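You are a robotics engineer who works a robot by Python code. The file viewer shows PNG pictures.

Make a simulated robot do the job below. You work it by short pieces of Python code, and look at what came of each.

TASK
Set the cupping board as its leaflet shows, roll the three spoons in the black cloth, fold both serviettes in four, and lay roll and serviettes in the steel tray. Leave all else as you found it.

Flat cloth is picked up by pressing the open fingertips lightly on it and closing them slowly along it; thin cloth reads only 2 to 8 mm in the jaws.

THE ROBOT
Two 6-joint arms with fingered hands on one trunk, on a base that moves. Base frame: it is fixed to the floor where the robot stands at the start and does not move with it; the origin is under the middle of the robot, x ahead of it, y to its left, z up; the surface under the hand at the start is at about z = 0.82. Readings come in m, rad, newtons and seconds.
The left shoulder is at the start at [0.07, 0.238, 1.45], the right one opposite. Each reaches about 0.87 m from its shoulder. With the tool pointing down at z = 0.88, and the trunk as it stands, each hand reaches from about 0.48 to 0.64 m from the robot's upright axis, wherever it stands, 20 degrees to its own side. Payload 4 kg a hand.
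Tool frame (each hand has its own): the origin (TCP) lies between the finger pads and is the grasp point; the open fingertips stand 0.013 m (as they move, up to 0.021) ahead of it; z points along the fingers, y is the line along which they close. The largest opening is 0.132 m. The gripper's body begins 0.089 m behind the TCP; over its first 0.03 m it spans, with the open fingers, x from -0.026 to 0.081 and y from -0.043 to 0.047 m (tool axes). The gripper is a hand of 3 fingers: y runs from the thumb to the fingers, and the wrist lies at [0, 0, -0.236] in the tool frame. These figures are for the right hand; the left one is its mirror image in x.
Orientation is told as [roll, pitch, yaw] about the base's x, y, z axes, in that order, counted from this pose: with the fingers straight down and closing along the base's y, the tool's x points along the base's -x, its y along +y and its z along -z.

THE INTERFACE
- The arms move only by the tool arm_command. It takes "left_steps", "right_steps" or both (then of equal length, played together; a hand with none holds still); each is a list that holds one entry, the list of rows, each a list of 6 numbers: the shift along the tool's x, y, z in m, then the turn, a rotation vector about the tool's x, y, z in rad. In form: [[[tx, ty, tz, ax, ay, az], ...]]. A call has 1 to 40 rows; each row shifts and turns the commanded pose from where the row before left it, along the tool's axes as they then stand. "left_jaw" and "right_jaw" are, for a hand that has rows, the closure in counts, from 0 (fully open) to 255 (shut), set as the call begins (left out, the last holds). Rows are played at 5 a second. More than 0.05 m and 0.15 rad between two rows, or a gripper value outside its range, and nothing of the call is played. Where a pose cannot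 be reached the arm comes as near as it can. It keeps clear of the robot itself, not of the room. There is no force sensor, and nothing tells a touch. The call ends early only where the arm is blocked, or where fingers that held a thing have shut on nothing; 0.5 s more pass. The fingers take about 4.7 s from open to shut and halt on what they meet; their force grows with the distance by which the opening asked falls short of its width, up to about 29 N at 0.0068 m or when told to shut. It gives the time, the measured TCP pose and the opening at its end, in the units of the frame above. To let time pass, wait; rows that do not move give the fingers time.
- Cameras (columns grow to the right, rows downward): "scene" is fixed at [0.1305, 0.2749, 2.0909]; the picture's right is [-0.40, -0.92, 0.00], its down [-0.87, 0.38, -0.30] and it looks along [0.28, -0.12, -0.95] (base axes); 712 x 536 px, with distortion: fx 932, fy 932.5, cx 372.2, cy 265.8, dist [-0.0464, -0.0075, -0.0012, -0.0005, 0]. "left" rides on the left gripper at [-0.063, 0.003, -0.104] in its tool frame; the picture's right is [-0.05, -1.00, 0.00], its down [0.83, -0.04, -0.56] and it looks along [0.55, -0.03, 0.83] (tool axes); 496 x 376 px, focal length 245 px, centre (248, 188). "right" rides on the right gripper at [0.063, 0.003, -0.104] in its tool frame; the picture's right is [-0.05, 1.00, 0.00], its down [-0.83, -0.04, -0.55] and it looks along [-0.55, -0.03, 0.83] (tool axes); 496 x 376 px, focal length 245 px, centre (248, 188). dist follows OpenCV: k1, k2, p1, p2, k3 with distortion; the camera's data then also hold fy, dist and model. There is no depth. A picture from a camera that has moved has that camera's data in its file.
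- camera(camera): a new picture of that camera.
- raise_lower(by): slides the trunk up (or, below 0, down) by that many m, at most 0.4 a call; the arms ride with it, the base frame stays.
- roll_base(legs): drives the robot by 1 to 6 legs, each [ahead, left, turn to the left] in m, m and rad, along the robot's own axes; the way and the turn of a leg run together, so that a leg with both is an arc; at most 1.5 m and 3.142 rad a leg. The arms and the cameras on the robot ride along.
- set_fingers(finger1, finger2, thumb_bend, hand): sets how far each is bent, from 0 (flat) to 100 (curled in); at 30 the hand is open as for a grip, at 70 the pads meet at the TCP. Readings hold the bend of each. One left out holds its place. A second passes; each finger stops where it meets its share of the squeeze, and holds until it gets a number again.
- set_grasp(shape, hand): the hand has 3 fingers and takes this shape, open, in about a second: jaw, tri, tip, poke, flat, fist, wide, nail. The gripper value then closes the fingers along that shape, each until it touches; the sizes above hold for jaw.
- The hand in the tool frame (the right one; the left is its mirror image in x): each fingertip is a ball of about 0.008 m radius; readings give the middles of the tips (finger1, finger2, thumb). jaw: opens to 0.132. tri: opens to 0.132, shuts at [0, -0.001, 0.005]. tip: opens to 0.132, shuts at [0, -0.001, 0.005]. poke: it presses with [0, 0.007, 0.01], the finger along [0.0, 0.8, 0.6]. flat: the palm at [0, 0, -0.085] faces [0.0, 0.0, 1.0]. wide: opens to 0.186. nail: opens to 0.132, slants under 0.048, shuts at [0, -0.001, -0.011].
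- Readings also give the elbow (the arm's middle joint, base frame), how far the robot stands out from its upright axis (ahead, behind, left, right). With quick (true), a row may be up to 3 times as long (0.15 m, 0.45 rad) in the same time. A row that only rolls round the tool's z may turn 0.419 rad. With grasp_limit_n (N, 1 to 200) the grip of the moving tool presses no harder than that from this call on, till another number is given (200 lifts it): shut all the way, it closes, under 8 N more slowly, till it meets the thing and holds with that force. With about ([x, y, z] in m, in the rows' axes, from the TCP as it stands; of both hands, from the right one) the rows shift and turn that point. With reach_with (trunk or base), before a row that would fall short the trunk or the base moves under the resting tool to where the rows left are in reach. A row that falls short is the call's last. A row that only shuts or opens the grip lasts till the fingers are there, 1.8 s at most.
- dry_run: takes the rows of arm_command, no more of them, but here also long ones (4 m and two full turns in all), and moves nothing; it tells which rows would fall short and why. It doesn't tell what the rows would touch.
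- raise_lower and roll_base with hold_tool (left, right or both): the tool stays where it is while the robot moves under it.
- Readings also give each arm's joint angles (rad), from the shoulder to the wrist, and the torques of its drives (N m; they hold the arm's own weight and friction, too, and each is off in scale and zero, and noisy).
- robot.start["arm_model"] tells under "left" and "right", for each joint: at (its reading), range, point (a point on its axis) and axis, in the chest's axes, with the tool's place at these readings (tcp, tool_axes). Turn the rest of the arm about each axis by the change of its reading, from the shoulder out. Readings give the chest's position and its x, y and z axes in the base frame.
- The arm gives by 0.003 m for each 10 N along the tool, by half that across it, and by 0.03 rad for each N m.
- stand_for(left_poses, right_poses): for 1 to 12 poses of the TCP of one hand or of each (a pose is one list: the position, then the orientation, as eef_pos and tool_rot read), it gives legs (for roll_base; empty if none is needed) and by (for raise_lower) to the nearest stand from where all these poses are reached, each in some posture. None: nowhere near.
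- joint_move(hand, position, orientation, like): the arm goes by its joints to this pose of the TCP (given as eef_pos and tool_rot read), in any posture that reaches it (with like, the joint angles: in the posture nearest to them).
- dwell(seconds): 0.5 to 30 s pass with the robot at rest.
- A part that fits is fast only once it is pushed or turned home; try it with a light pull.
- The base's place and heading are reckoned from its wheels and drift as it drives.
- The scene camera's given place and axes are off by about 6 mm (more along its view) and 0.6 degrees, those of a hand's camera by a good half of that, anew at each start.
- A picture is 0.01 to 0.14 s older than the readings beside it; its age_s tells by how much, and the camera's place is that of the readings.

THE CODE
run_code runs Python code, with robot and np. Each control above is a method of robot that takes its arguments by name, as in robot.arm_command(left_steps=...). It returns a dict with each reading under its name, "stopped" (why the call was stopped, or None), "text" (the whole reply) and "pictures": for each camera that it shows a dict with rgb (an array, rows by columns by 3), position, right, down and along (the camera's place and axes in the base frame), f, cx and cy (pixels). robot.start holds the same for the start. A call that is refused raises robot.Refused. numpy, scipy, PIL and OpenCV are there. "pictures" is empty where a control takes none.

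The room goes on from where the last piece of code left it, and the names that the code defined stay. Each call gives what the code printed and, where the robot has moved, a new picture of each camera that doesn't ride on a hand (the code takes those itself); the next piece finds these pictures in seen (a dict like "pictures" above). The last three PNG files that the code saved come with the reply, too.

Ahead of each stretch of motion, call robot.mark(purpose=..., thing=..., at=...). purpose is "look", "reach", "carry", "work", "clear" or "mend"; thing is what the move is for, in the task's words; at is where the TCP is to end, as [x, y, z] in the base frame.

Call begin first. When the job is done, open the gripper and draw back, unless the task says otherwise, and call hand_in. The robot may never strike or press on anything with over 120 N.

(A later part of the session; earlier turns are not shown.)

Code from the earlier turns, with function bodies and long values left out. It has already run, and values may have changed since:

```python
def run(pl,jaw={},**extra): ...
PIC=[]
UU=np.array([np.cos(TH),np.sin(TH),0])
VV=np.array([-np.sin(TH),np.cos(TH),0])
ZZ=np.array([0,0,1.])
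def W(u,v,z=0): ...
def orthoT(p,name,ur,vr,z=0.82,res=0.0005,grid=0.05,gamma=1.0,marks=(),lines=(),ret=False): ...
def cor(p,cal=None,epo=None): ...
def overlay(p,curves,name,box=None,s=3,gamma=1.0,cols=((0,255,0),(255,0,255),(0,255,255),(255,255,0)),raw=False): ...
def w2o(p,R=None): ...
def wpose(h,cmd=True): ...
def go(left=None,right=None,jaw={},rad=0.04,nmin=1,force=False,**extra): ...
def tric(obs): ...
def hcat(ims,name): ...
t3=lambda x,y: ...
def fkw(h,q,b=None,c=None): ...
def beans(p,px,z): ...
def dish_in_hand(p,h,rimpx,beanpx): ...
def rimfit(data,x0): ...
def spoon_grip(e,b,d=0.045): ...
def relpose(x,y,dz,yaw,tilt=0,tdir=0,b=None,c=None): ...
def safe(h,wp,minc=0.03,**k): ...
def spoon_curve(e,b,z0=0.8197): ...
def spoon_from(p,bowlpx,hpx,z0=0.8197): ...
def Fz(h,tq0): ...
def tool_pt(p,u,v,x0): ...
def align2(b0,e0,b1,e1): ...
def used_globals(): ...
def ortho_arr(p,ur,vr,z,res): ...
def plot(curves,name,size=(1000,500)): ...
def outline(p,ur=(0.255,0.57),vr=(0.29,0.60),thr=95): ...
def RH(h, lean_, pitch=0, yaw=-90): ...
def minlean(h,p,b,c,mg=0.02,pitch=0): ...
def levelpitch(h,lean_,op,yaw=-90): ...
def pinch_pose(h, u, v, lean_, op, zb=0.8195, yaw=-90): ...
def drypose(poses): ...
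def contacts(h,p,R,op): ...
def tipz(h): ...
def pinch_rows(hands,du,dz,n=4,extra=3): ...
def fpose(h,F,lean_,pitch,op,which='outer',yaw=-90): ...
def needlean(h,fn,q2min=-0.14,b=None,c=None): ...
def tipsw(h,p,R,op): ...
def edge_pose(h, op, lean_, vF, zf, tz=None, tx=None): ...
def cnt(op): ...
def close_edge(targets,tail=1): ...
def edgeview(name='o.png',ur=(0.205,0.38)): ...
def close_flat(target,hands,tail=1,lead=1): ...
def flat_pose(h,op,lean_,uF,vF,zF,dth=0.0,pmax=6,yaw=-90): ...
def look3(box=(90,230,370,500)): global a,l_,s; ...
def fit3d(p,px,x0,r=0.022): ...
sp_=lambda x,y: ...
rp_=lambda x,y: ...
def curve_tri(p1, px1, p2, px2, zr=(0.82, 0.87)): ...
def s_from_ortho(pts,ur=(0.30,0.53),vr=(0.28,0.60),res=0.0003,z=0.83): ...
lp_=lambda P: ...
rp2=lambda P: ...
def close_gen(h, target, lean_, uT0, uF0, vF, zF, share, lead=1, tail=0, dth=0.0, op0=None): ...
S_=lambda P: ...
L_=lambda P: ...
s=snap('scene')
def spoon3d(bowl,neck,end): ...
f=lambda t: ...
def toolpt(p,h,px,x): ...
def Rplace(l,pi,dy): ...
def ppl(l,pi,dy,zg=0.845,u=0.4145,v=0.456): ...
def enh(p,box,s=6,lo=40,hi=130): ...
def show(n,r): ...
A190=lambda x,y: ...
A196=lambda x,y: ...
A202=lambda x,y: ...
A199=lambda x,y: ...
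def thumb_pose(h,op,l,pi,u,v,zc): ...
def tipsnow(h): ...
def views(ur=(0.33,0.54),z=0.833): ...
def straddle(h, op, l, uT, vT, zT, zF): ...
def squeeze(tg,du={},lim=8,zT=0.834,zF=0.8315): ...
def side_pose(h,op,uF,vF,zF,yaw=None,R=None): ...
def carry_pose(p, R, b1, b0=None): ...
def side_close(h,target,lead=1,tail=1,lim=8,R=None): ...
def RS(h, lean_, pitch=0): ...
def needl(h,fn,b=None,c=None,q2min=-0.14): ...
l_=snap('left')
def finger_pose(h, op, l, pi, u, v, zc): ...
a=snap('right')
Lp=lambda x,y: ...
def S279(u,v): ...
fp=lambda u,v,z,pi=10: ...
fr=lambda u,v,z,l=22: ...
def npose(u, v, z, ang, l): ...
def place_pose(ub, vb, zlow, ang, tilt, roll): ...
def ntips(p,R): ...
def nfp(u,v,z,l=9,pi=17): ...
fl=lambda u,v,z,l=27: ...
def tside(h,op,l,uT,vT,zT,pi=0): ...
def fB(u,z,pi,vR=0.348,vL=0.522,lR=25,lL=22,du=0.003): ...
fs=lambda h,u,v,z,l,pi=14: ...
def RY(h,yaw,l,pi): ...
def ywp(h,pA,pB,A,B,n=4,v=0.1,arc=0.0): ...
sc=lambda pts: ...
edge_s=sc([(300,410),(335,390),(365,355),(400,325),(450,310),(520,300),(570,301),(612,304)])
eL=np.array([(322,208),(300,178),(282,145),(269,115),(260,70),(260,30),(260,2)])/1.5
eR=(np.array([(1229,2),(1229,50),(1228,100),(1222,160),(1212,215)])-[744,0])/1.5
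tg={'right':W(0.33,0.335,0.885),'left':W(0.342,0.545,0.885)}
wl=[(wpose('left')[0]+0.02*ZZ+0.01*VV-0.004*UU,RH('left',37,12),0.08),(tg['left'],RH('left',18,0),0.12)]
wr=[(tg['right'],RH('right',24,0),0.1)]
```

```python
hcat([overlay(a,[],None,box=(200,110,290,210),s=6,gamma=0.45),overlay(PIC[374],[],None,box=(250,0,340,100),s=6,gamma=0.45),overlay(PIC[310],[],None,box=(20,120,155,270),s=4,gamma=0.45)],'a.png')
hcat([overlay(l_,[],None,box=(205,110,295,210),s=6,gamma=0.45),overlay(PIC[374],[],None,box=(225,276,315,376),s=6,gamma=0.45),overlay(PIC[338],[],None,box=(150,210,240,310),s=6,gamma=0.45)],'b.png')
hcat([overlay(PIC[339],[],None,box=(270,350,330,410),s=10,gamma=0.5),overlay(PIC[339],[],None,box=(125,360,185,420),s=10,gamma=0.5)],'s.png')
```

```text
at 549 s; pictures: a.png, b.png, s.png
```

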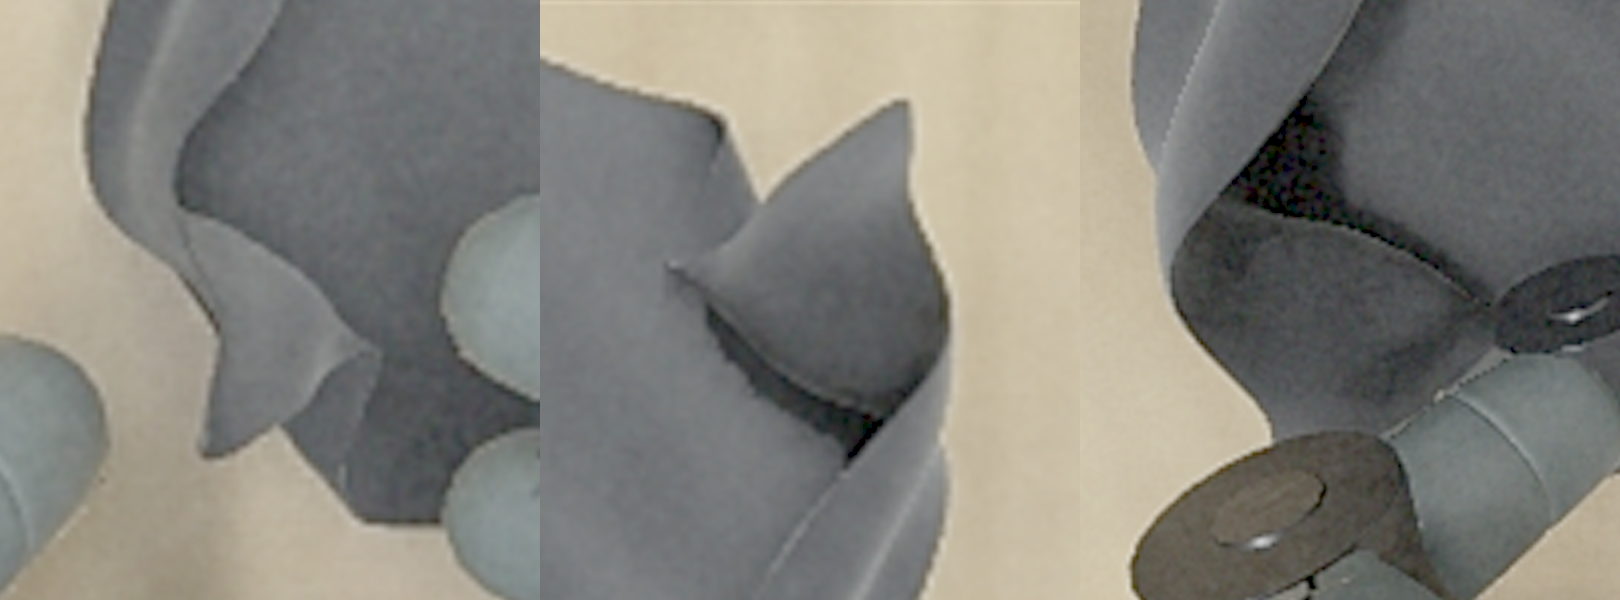

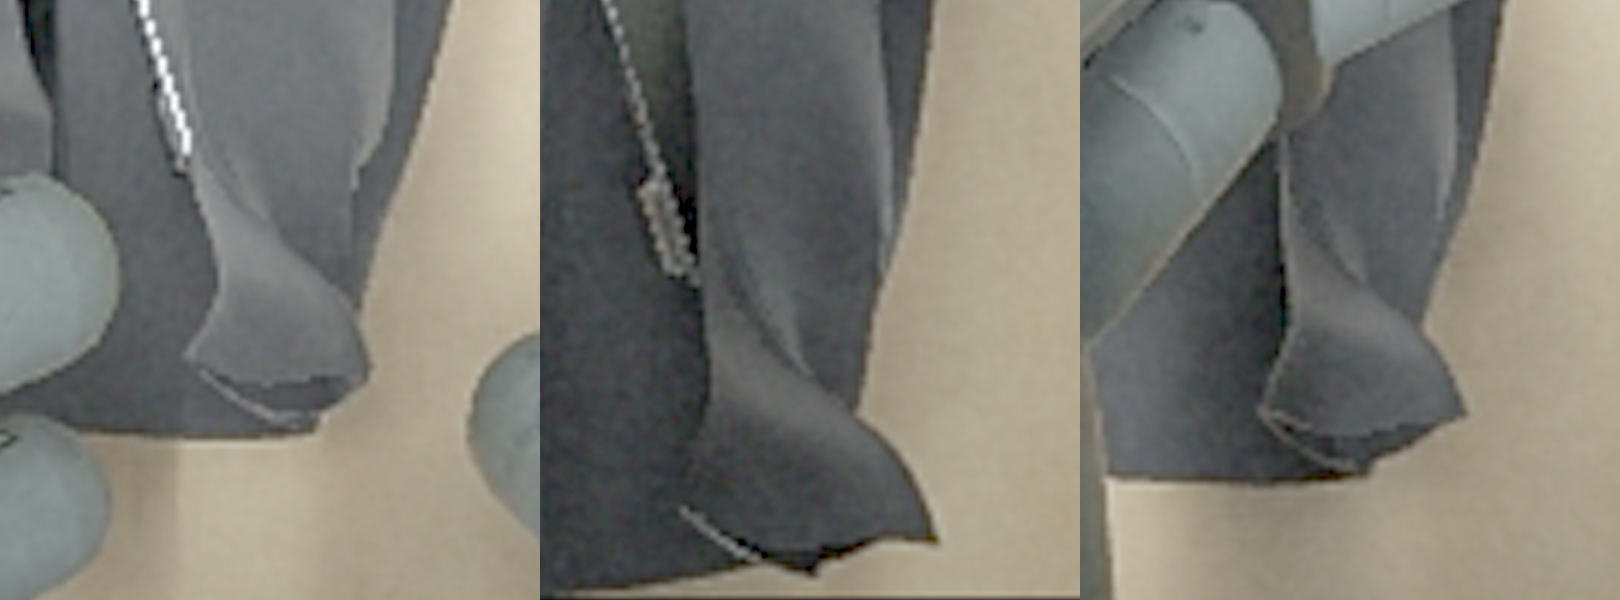

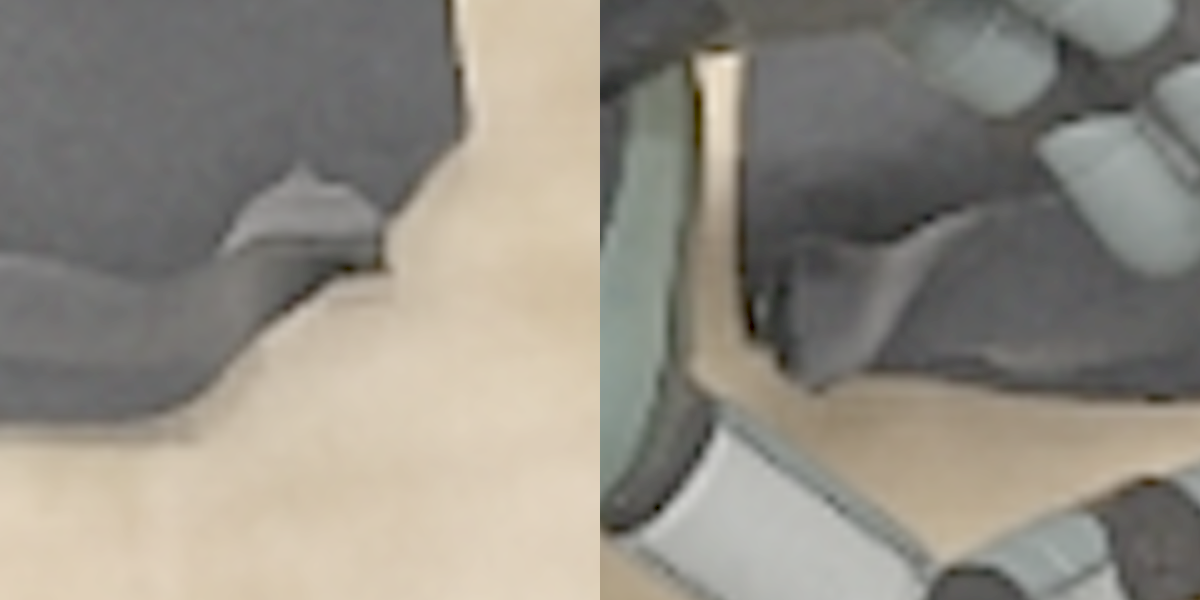

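```python
P374=PIC[374]; P338=PIC[338]; P339=PIC[339]
show('R tip',tric([(a,200+205/6,110+455/6),(P374,250+(903-540)/6,100/6),(P339,270+38.3,350+26.8)]))
show('R kink',tric([(a,200+378/6,110+352/6),(P374,250+(668-540)/6,265/6),(P339,270+30,350+16.3)]))
show('R foldend',tric([(a,200+365/6,110+520/6),(P374,250+(722-540)/6,120/6)]))
show('R notch',tric([(a,200+178/6,110+205/6),(P374,250+(885-540)/6,412/6)]))
show('L tip',tric([(l_,205+368/6,110+378/6),(P374,225+(937-540)/6,276+542/6),(P338,150+(1467-1080)/6,210+413/6),(P339,125+21.2,360+39.2)]))
show('L kink',tric([(l_,205+188/6,110+360/6),(P374,225+(682-540)/6,276+508/6),(P338,150+(1260-1080)/6,210+410/6),(P339,125+19.7,360+23.8)]))
show('L foldend',tric([(l_,205+318/6,110+428/6),(P374,225+(815-540)/6,276+574/6),(P338,150+(1368-1080)/6,210+475/6)]))
show('h2 foot',tric([(l_,205+180/6,110+165/6),(P374,225+(683-540)/6,276+272/6)]))
```

```text
R tip [0.3212 0.3295] 0.8453 [0.001  0.0016 0.0017]
R kink [0.3416 0.3388] 0.8242 [0.0013 0.0008 0.0015]
R foldend [0.3374 0.3171] 0.8248 [0.0017 0.0017]
R notch [0.3174 0.357 ] 0.8323 [0.0004 0.0004]
L tip [0.3318 0.5497] 0.8431 [0.0009 0.0007 0.0006 0.001 ]
L kink [0.3545 0.5504] 0.8331 [0.0014 0.0013 0.0017 0.0019]
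L foldend [0.3401 0.5574] 0.8342 [0.0028 0.0009 0.003 ]
h2 foot [0.3546 0.5278] 0.832 [0.0004 0.0004]
at 549 s; pictures: none, as the robot has not moved
```

```python
def cpose(h,u,v,z,l,pi):
    R=RH(h,l,pi); return W(u,v,z)-0.004*R[:,2],R
CA={'right':(0.323,0.338,0.840),'left':(0.338,0.545,0.839)}
LA={h:needl(h,lambda l:cpose(h,*CA[h],l,-20))+1 for h in CA}; print(LA)
wp={}
for h in CA:
    p,R=cpose(h,*CA[h],LA[h],-20)
    wp[h]=[(p+0.018*ZZ-0.003*UU,R,0.06),(p,R,0.025)]; safe(h,wp[h],op=0.03,rad=0.006)
r=go(left=wp['left'],right=wp['right'],rad=0.006)
print(tipsnow('left'),tipsnow('right'))
look3((90,230,370,500))
```

```text
{'right': 27.5, 'left': 19.5}
right rows 8 margin 0.01 leaflet (0.208, 'f1', [0.329, 0.335])
left rows 8 margin 0.03 leaflet (0.156, 'f1', [0.341, 0.545])
  left at [0.4294 0.4928 0.8437] err mm [-0.2 -0.3  1.2] deg 0.15 open 0.0306 bend [61.0, 61.0, 61.0] cz 1.456
  right at [0.3805 0.2882 0.8441] err mm [-0.  -0.   0.8] deg 0.35 open 0.0286 bend [61.0, 61.0, 62.0] cz 1.456
[(np.float64(0.3587), np.float64(0.533), np.float64(0.8496)), (np.float64(0.3614), np.float64(0.5558), np.float64(0.8419)), (np.float64(0.3151), np.float64(0.5446), np.float64(0.8308))] [(np.float64(0.3427), np.float64(0.3489), np.float64(0.8523)), (np.float64(0.3467), np.float64(0.3276), np.float64(0.8417)), (np.float64(0.3007), np.float64(0.338), np.float64(0.8316))]
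pic right 379
pic left 380
pic scene 381
at 551 s; pictures: scene, a.png, s.png
```

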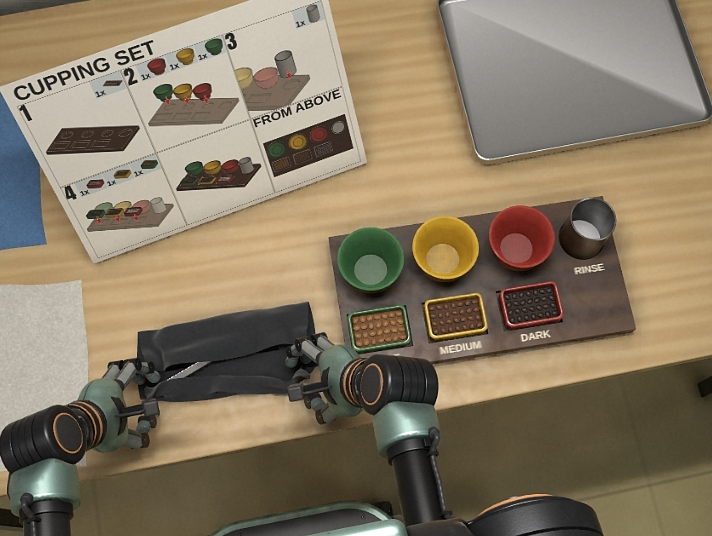

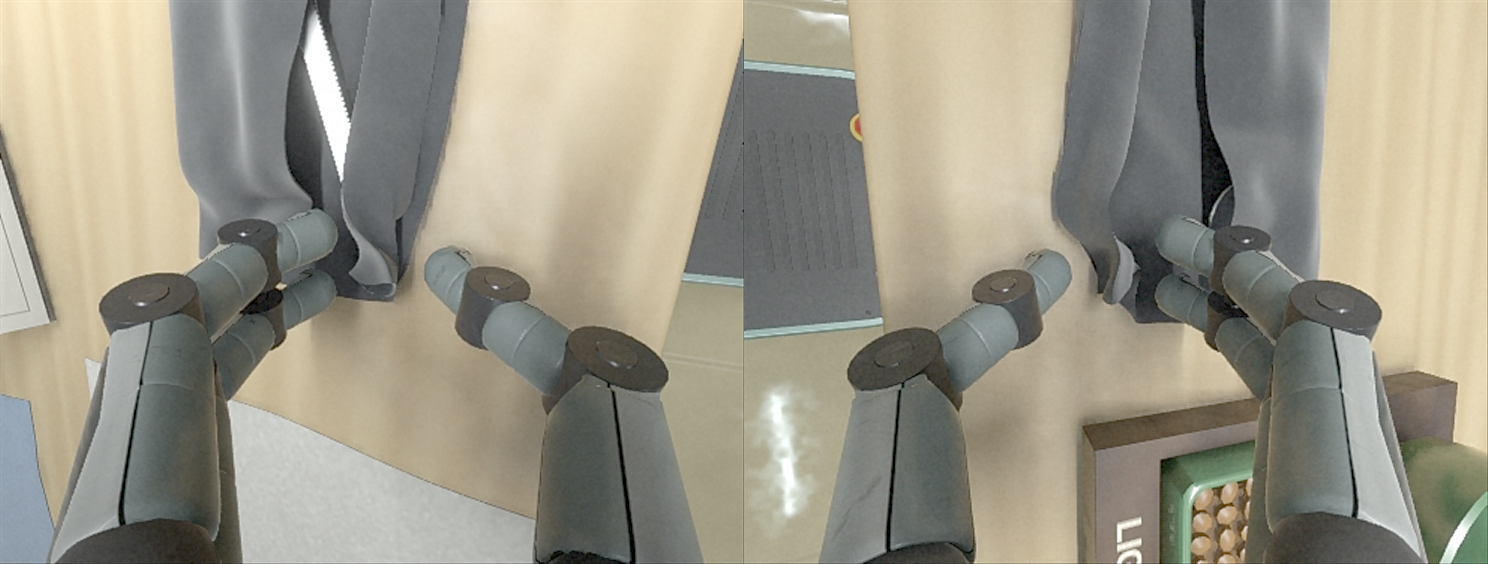

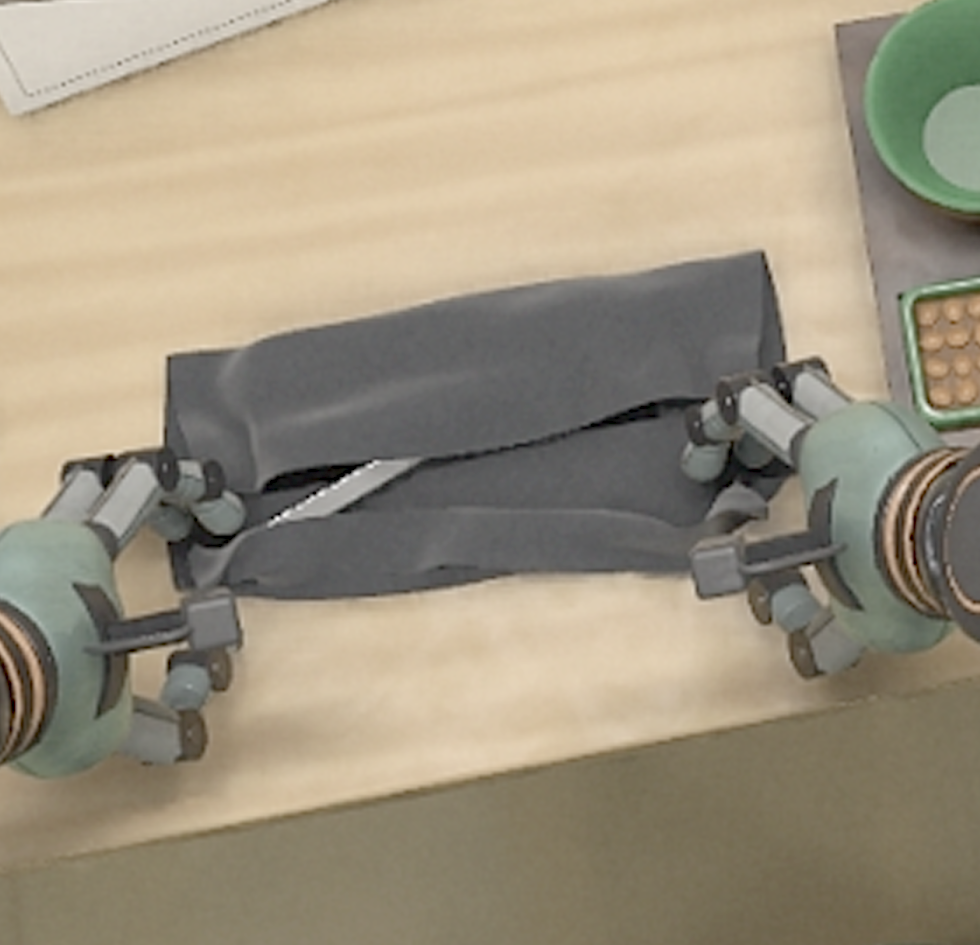

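```python
robot.mark(purpose="work",thing="black cloth, near flap",at=[float(x) for x in w2o(W(0.47,0.338,0.84))])
pl={}
for h in CA:
    u,v,z=CA[h]; sg=1 if h=='right' else -1
    pl[h]=[w2o(*cpose(h,u,v+sg*0.002*min(1,k/3),z-0.0015*min(1,k/4),LA[h]+0.5,-20)) for k in range(1,8)]
r=run(pl,{'left':255,'right':255},grasp_limit_n=8)
print(tipsnow('left'),tipsnow('right'))
look3((90,230,370,500))
```

```text
right at [0.381  0.2893 0.8428] err mm [ 0.1 -0.9  1. ] deg 0.13 open 0.0 bend [70.0, 71.0, 70.0] cz 1.4559
  left at [0.429  0.491  0.8412] err mm [-0.3 -0.2  0.2] deg 0.33 open 0.0 bend [71.0, 71.0, 70.0] cz 1.4559
[(np.float64(0.3423), np.float64(0.5309), np.float64(0.8423)), (np.float64(0.3442), np.float64(0.5534), np.float64(0.832)), (np.float64(0.3311), np.float64(0.5427), np.float64(0.8341))] [(np.float64(0.328), np.float64(0.3524), np.float64(0.8435)), (np.float64(0.3295), np.float64(0.33), np.float64(0.8333)), (np.float64(0.318), np.float64(0.341), np.float64(0.8352))]
pic right 382
pic left 383
pic scene 384
at 554 s; pictures: scene, a.png, s.png
```

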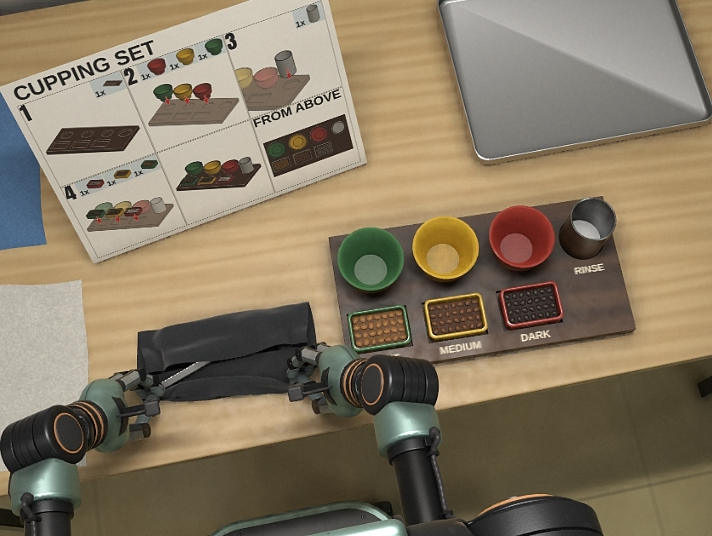

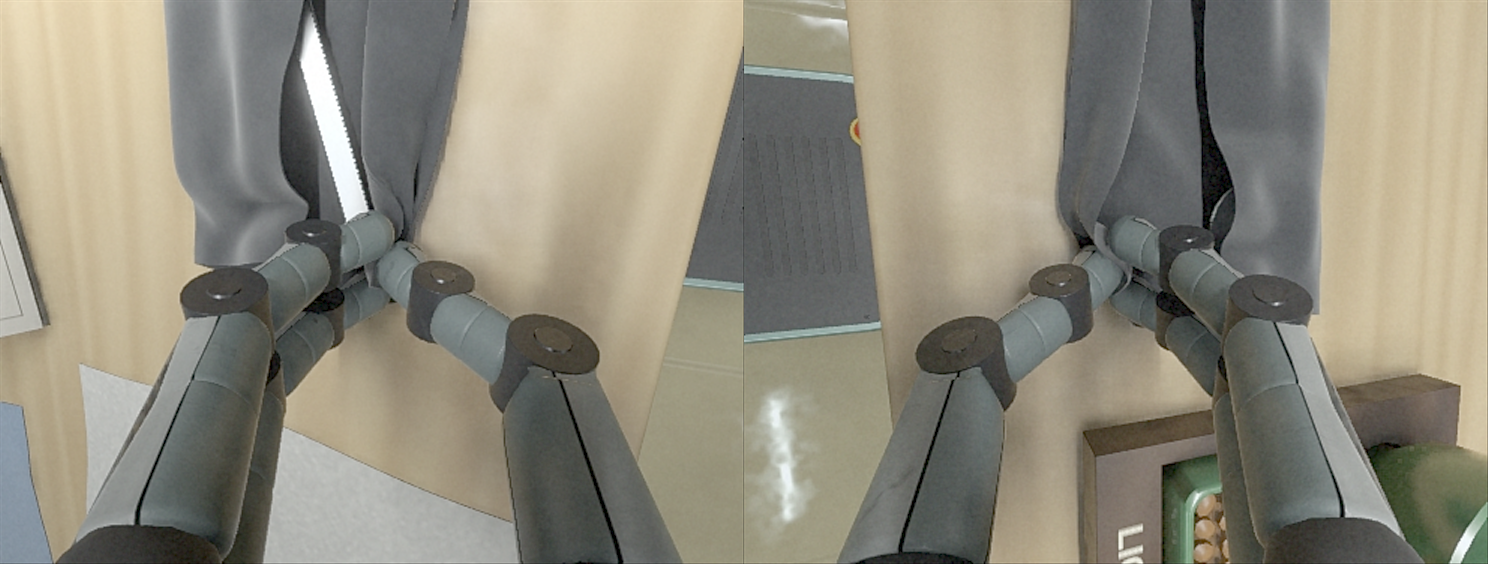

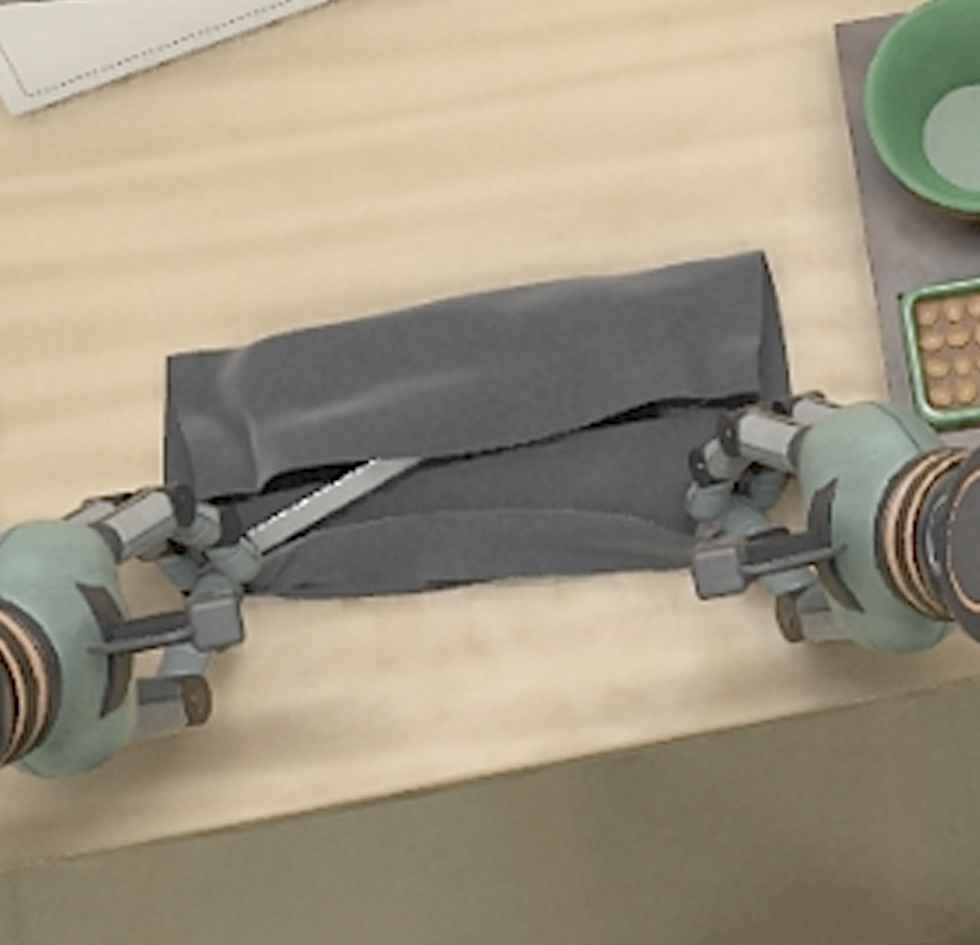

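```python
wl=[(*cpose('left',0.333,0.546,0.870,21,-15),0.03)]; wr=[(*cpose('right',0.323,0.336,0.870,27.5,-15),0.03)]
safe('left',wl,op=0.01); safe('right',wr,op=0.01)
r=go(left=wl,right=wr)
look3((90,230,370,500))
```

```text
left rows 6 margin 0.05 leaflet (0.167, 'f1', [0.336, 0.545])
right rows 6 margin 0.05 leaflet (0.221, 'f1', [0.322, 0.337])
  left at [0.4256 0.4954 0.8735] err mm [ 0.4  0.4 -0.1] deg 0.09 open 0.0 bend [71.0, 71.0, 70.0] cz 1.4559
  right at [0.3811 0.2856 0.8748] err mm [ 0.6 -0.6  1.4] deg 0.20 open 0.0 bend [70.0, 71.0, 70.0] cz 1.4559
pic right 385
pic left 386
pic scene 387
at 560 s; pictures: scene, a.png, s.png
```

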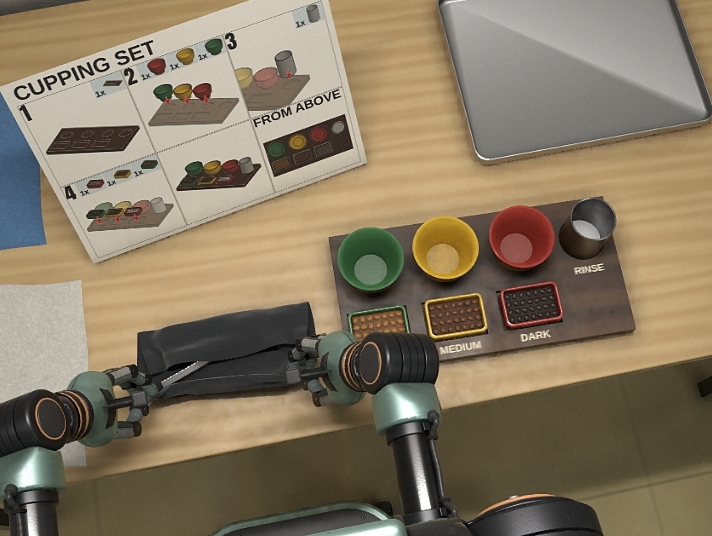

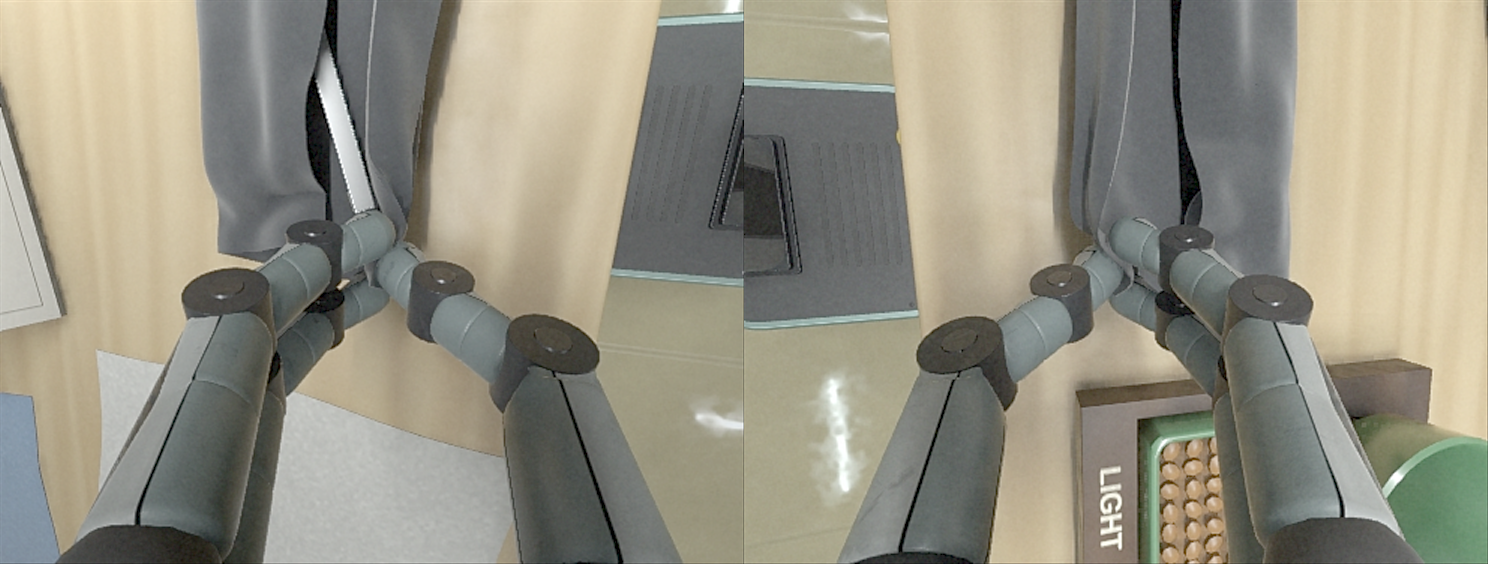

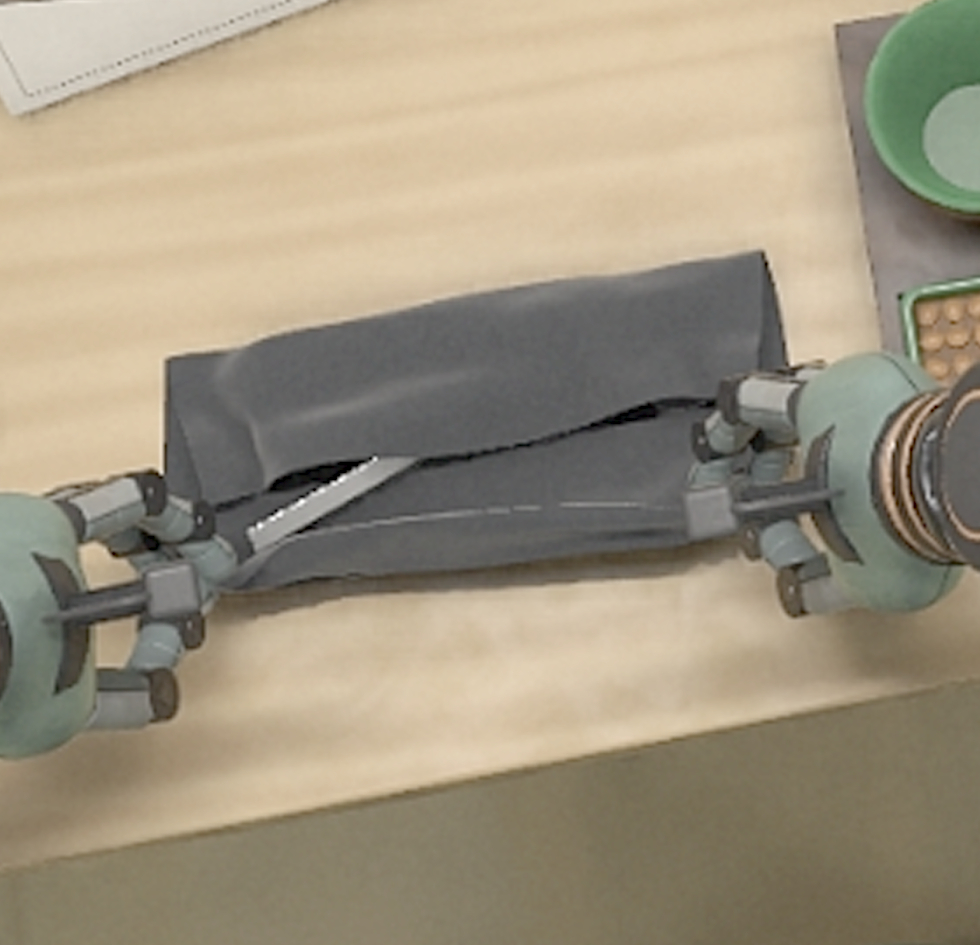

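```python
hcat([overlay(l_,[],None,box=(130,0,315,260),s=3.8,gamma=0.42),overlay(a,[],None,box=(190,0,375,260),s=3.8,gamma=0.42)],'a.png')
overlay(s,[],'s.png',box=(115,320,235,420),s=10,gamma=0.45)
show('h2 end',tric([(l_,365/1.5,208/1.5),(s,90+252/3.5,230+543/3.5)]))
```

```text
h2 end [0.3468 0.5273] 0.8436 [0.0002 0.0002]
at 560 s; pictures: a.png, s.png
```

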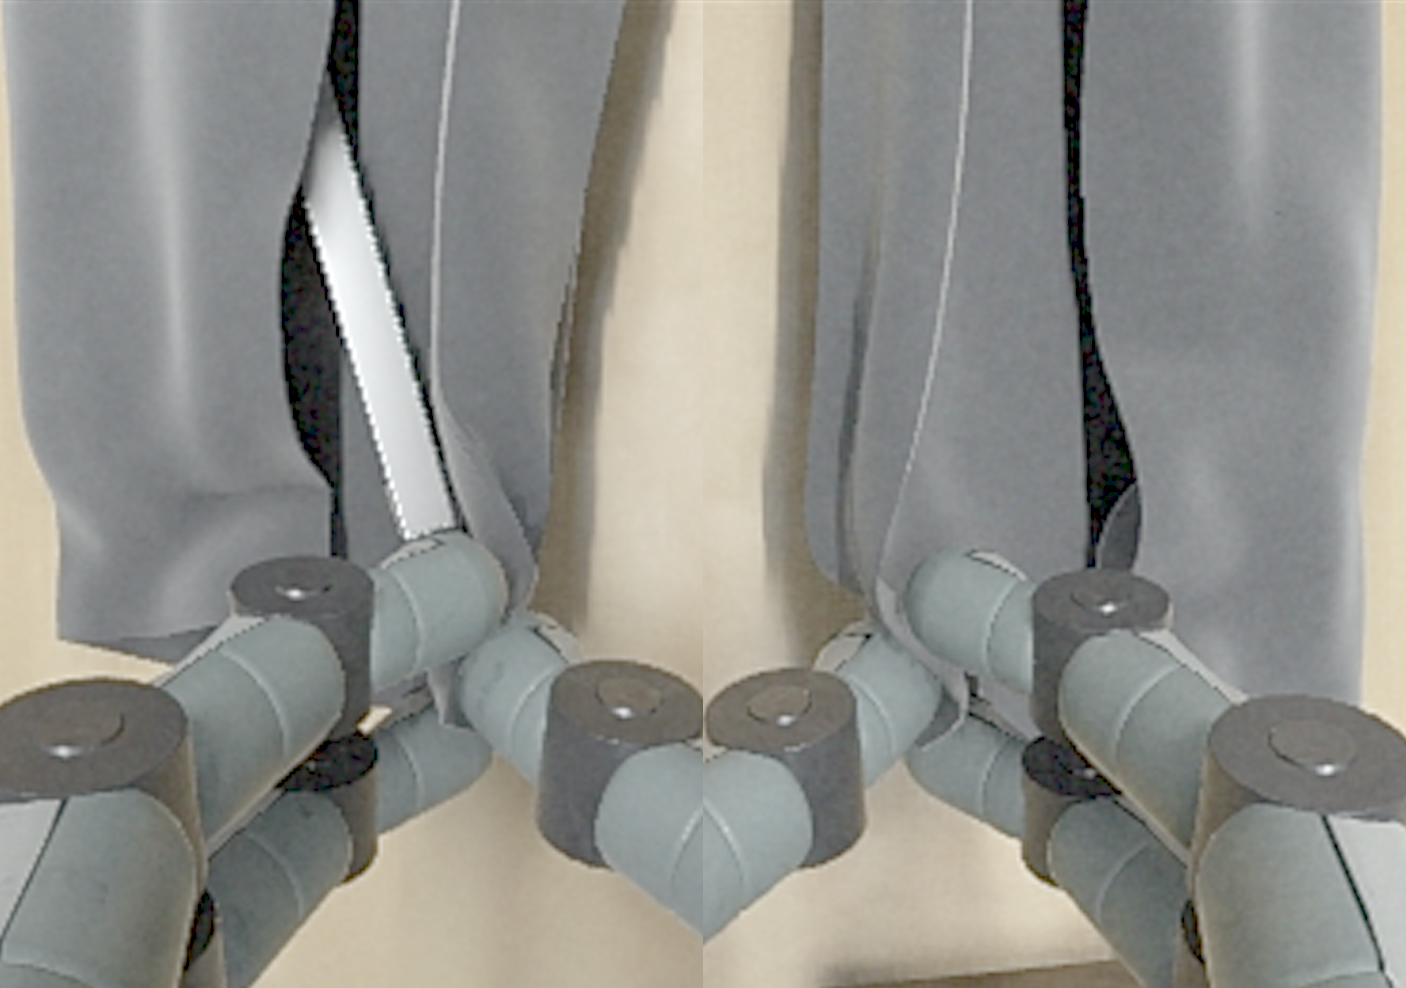

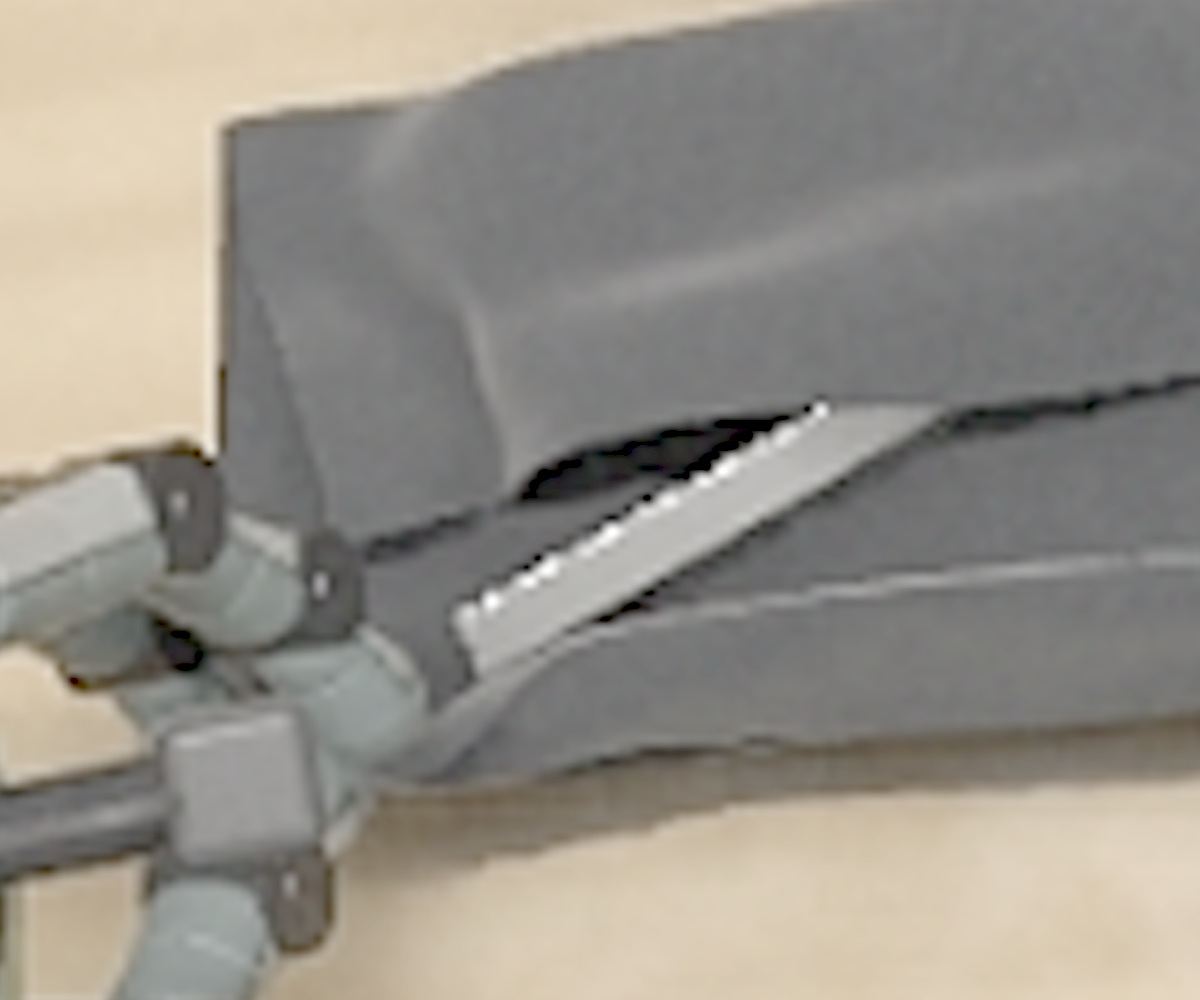

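```python
wl=[(*cpose('left',0.366,0.545,0.868,21,-8),0.025)]; wr=[(*cpose('right',0.338,0.335,0.888,27,-8),0.02)]
safe('left',wl,op=0.01); safe('right',wr,op=0.01)
r=go(left=wl,right=wr)
look3((90,230,370,500))
```

```text
left rows 7 margin 0.06 leaflet (0.137, 'f1', [0.365, 0.546])
right rows 7 margin 0.05 leaflet (0.213, 'f1', [0.338, 0.333])
  left at [0.4584 0.4883 0.8719] err mm [ 0.4 -0.2  0.2] deg 0.16 open 0.0 bend [71.0, 71.0, 70.0] cz 1.4559
  right at [0.3965 0.2823 0.8921] err mm [ 0.9 -0.4  0.6] deg 0.33 open 0.0 bend [70.0, 71.0, 70.0] cz 1.4559
pic right 388
pic left 389
pic scene 390
at 567 s; pictures: scene, a.png, s.png
```

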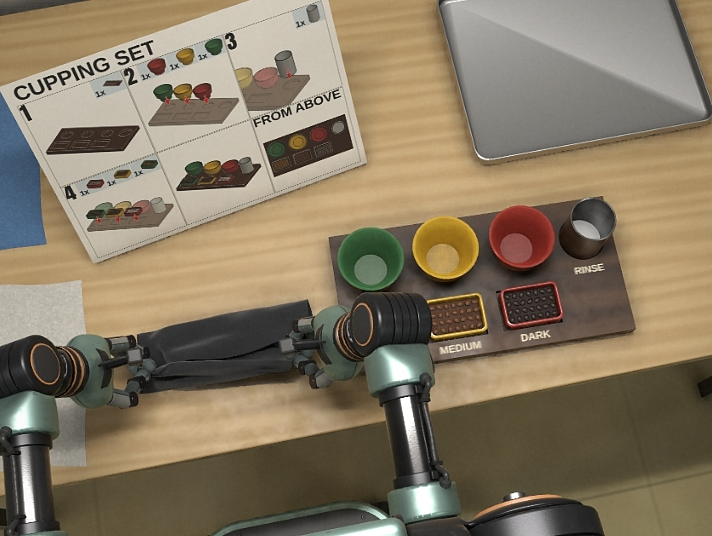

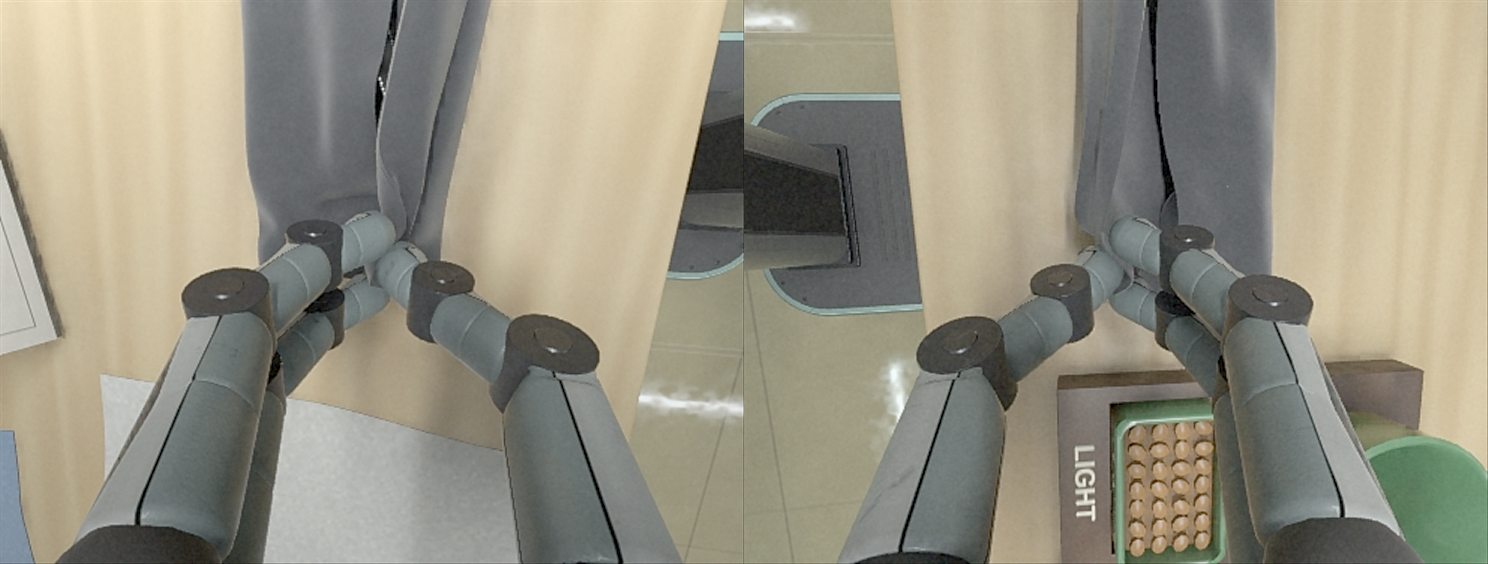

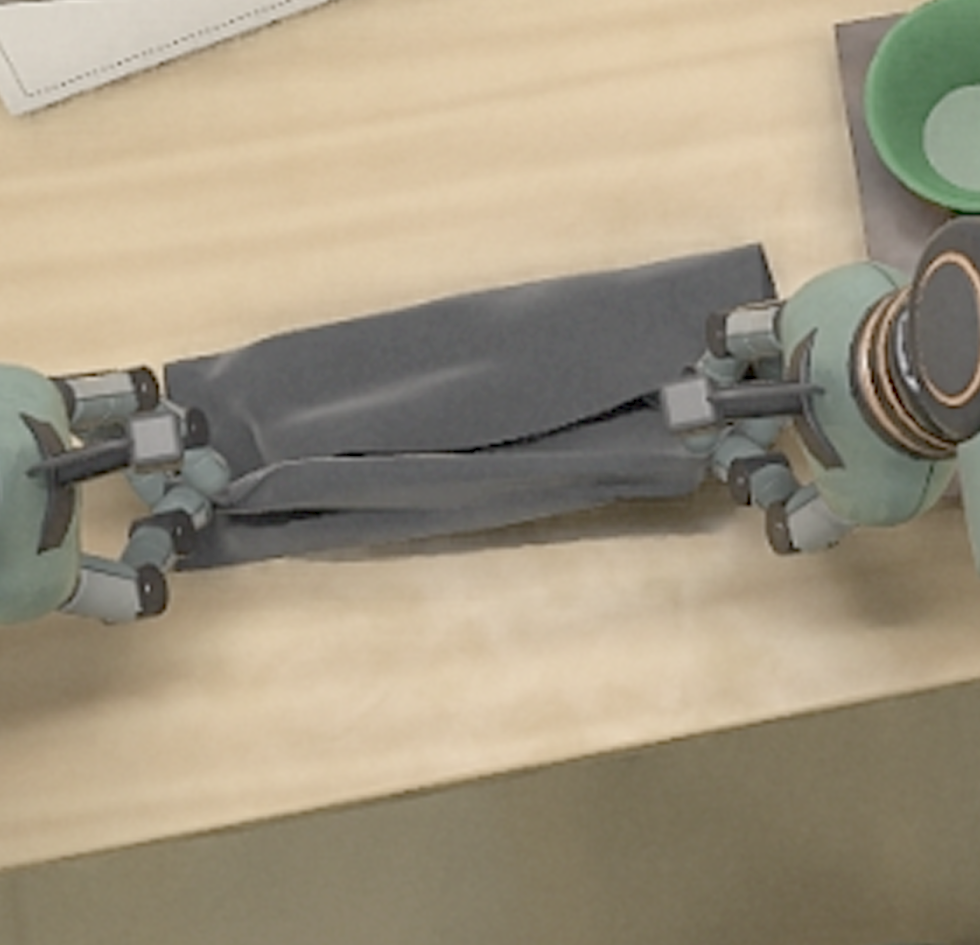

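```python
wl=[(*cpose('left',0.380,0.545,0.882,20,0),0.03),(*cpose('left',0.408,0.545,0.872,18,8),0.03),(*cpose('left',0.422,0.545,0.856,17,12),0.025)]
wr=[(*cpose('right',0.375,0.335,0.892,24,0),0.05),(*cpose('right',0.410,0.335,0.876,22,8),0.04),(*cpose('right',0.425,0.335,0.858,21,12),0.025)]
safe('left',wl,op=0.01,rad=0.012); safe('right',wr,op=0.01,rad=0.012)
r=go(left=wl,right=wr,rad=0.012)
look3((90,230,370,500))
orthoT(cor(s),'s.png',(0.32,0.48),(0.29,0.60),z=0.835,res=0.00025,grid=0.01,gamma=0.5)
```

```text
left rows 13 margin 0.07 leaflet (0.057, 'f1', [0.423, 0.546])
right rows 14 margin 0.04 leaflet (0.097, 'f1', [0.426, 0.334])
  left at [0.5145 0.479  0.8595] err mm [-0.   0.1 -0.2] deg 0.31 open 0.0 bend [71.0, 71.0, 70.0] cz 1.4559
  right at [0.483  0.2684 0.8623] err mm [ 0.3 -0.3  0.6] deg 0.10 open 0.0 bend [70.0, 71.0, 70.0] cz 1.4559
pic right 391
pic left 392
pic scene 393
at 576 s; pictures: scene, a.png, s.png
```

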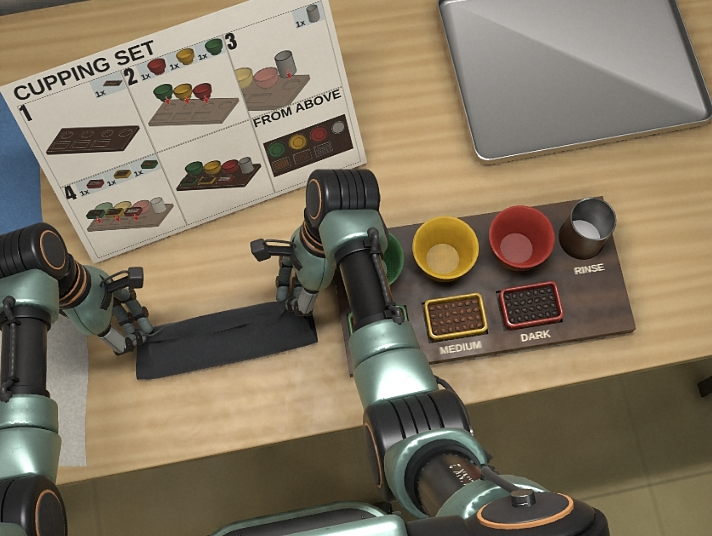

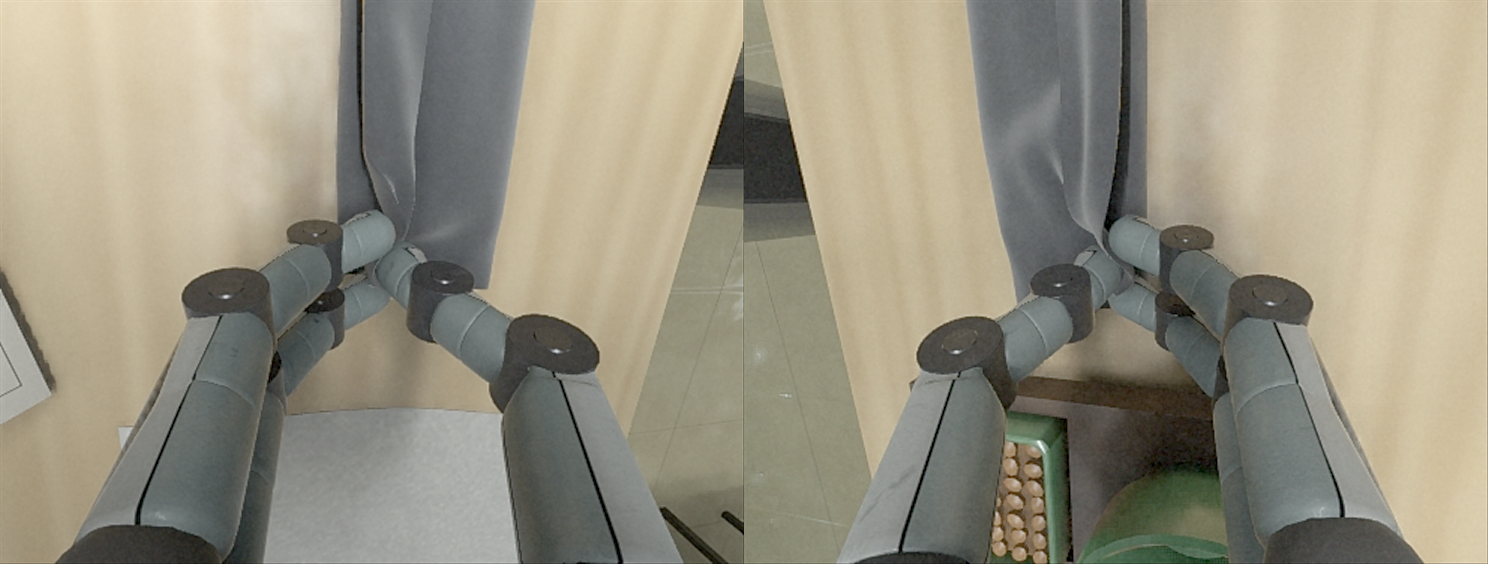

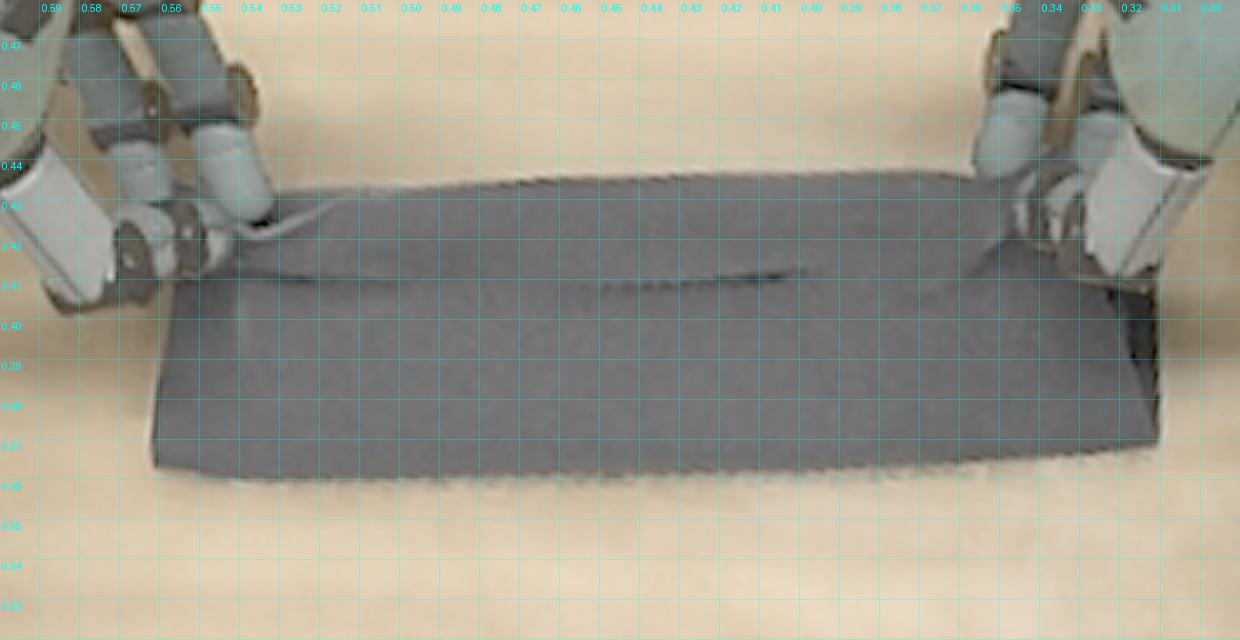

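```python
wl=[(*cpose('left',0.445,0.545,0.846,16,14),0.02)]
wr=[(*cpose('right',0.447,0.335,0.847,20,14),0.02)]
safe('left',wl,op=0.01,rad=0.012); safe('right',wr,op=0.01,rad=0.012)
r=go(left=wl,right=wr,rad=0.012)
look3((90,230,370,500))
orthoT(cor(s),'s.png',(0.32,0.48),(0.29,0.60),z=0.835,res=0.00025,grid=0.01,gamma=0.5)
```

```text
left rows 7 margin 0.08 leaflet (0.03, 'f1', [0.446, 0.546])
right rows 7 margin 0.06 leaflet (0.07, 'f1', [0.448, 0.334])
  left at [0.5375 0.476  0.8494] err mm [ 0.2  1.  -0.3] deg 0.20 open 0.0 bend [71.0, 71.0, 70.0] cz 1.4559
  right at [0.505  0.2653 0.8507] err mm [0.5 0.2 0.1] deg 0.09 open 0.0 bend [70.0, 71.0, 70.0] cz 1.4559
pic right 394
pic left 395
pic scene 396
at 581 s; pictures: scene, a.png, s.png
```

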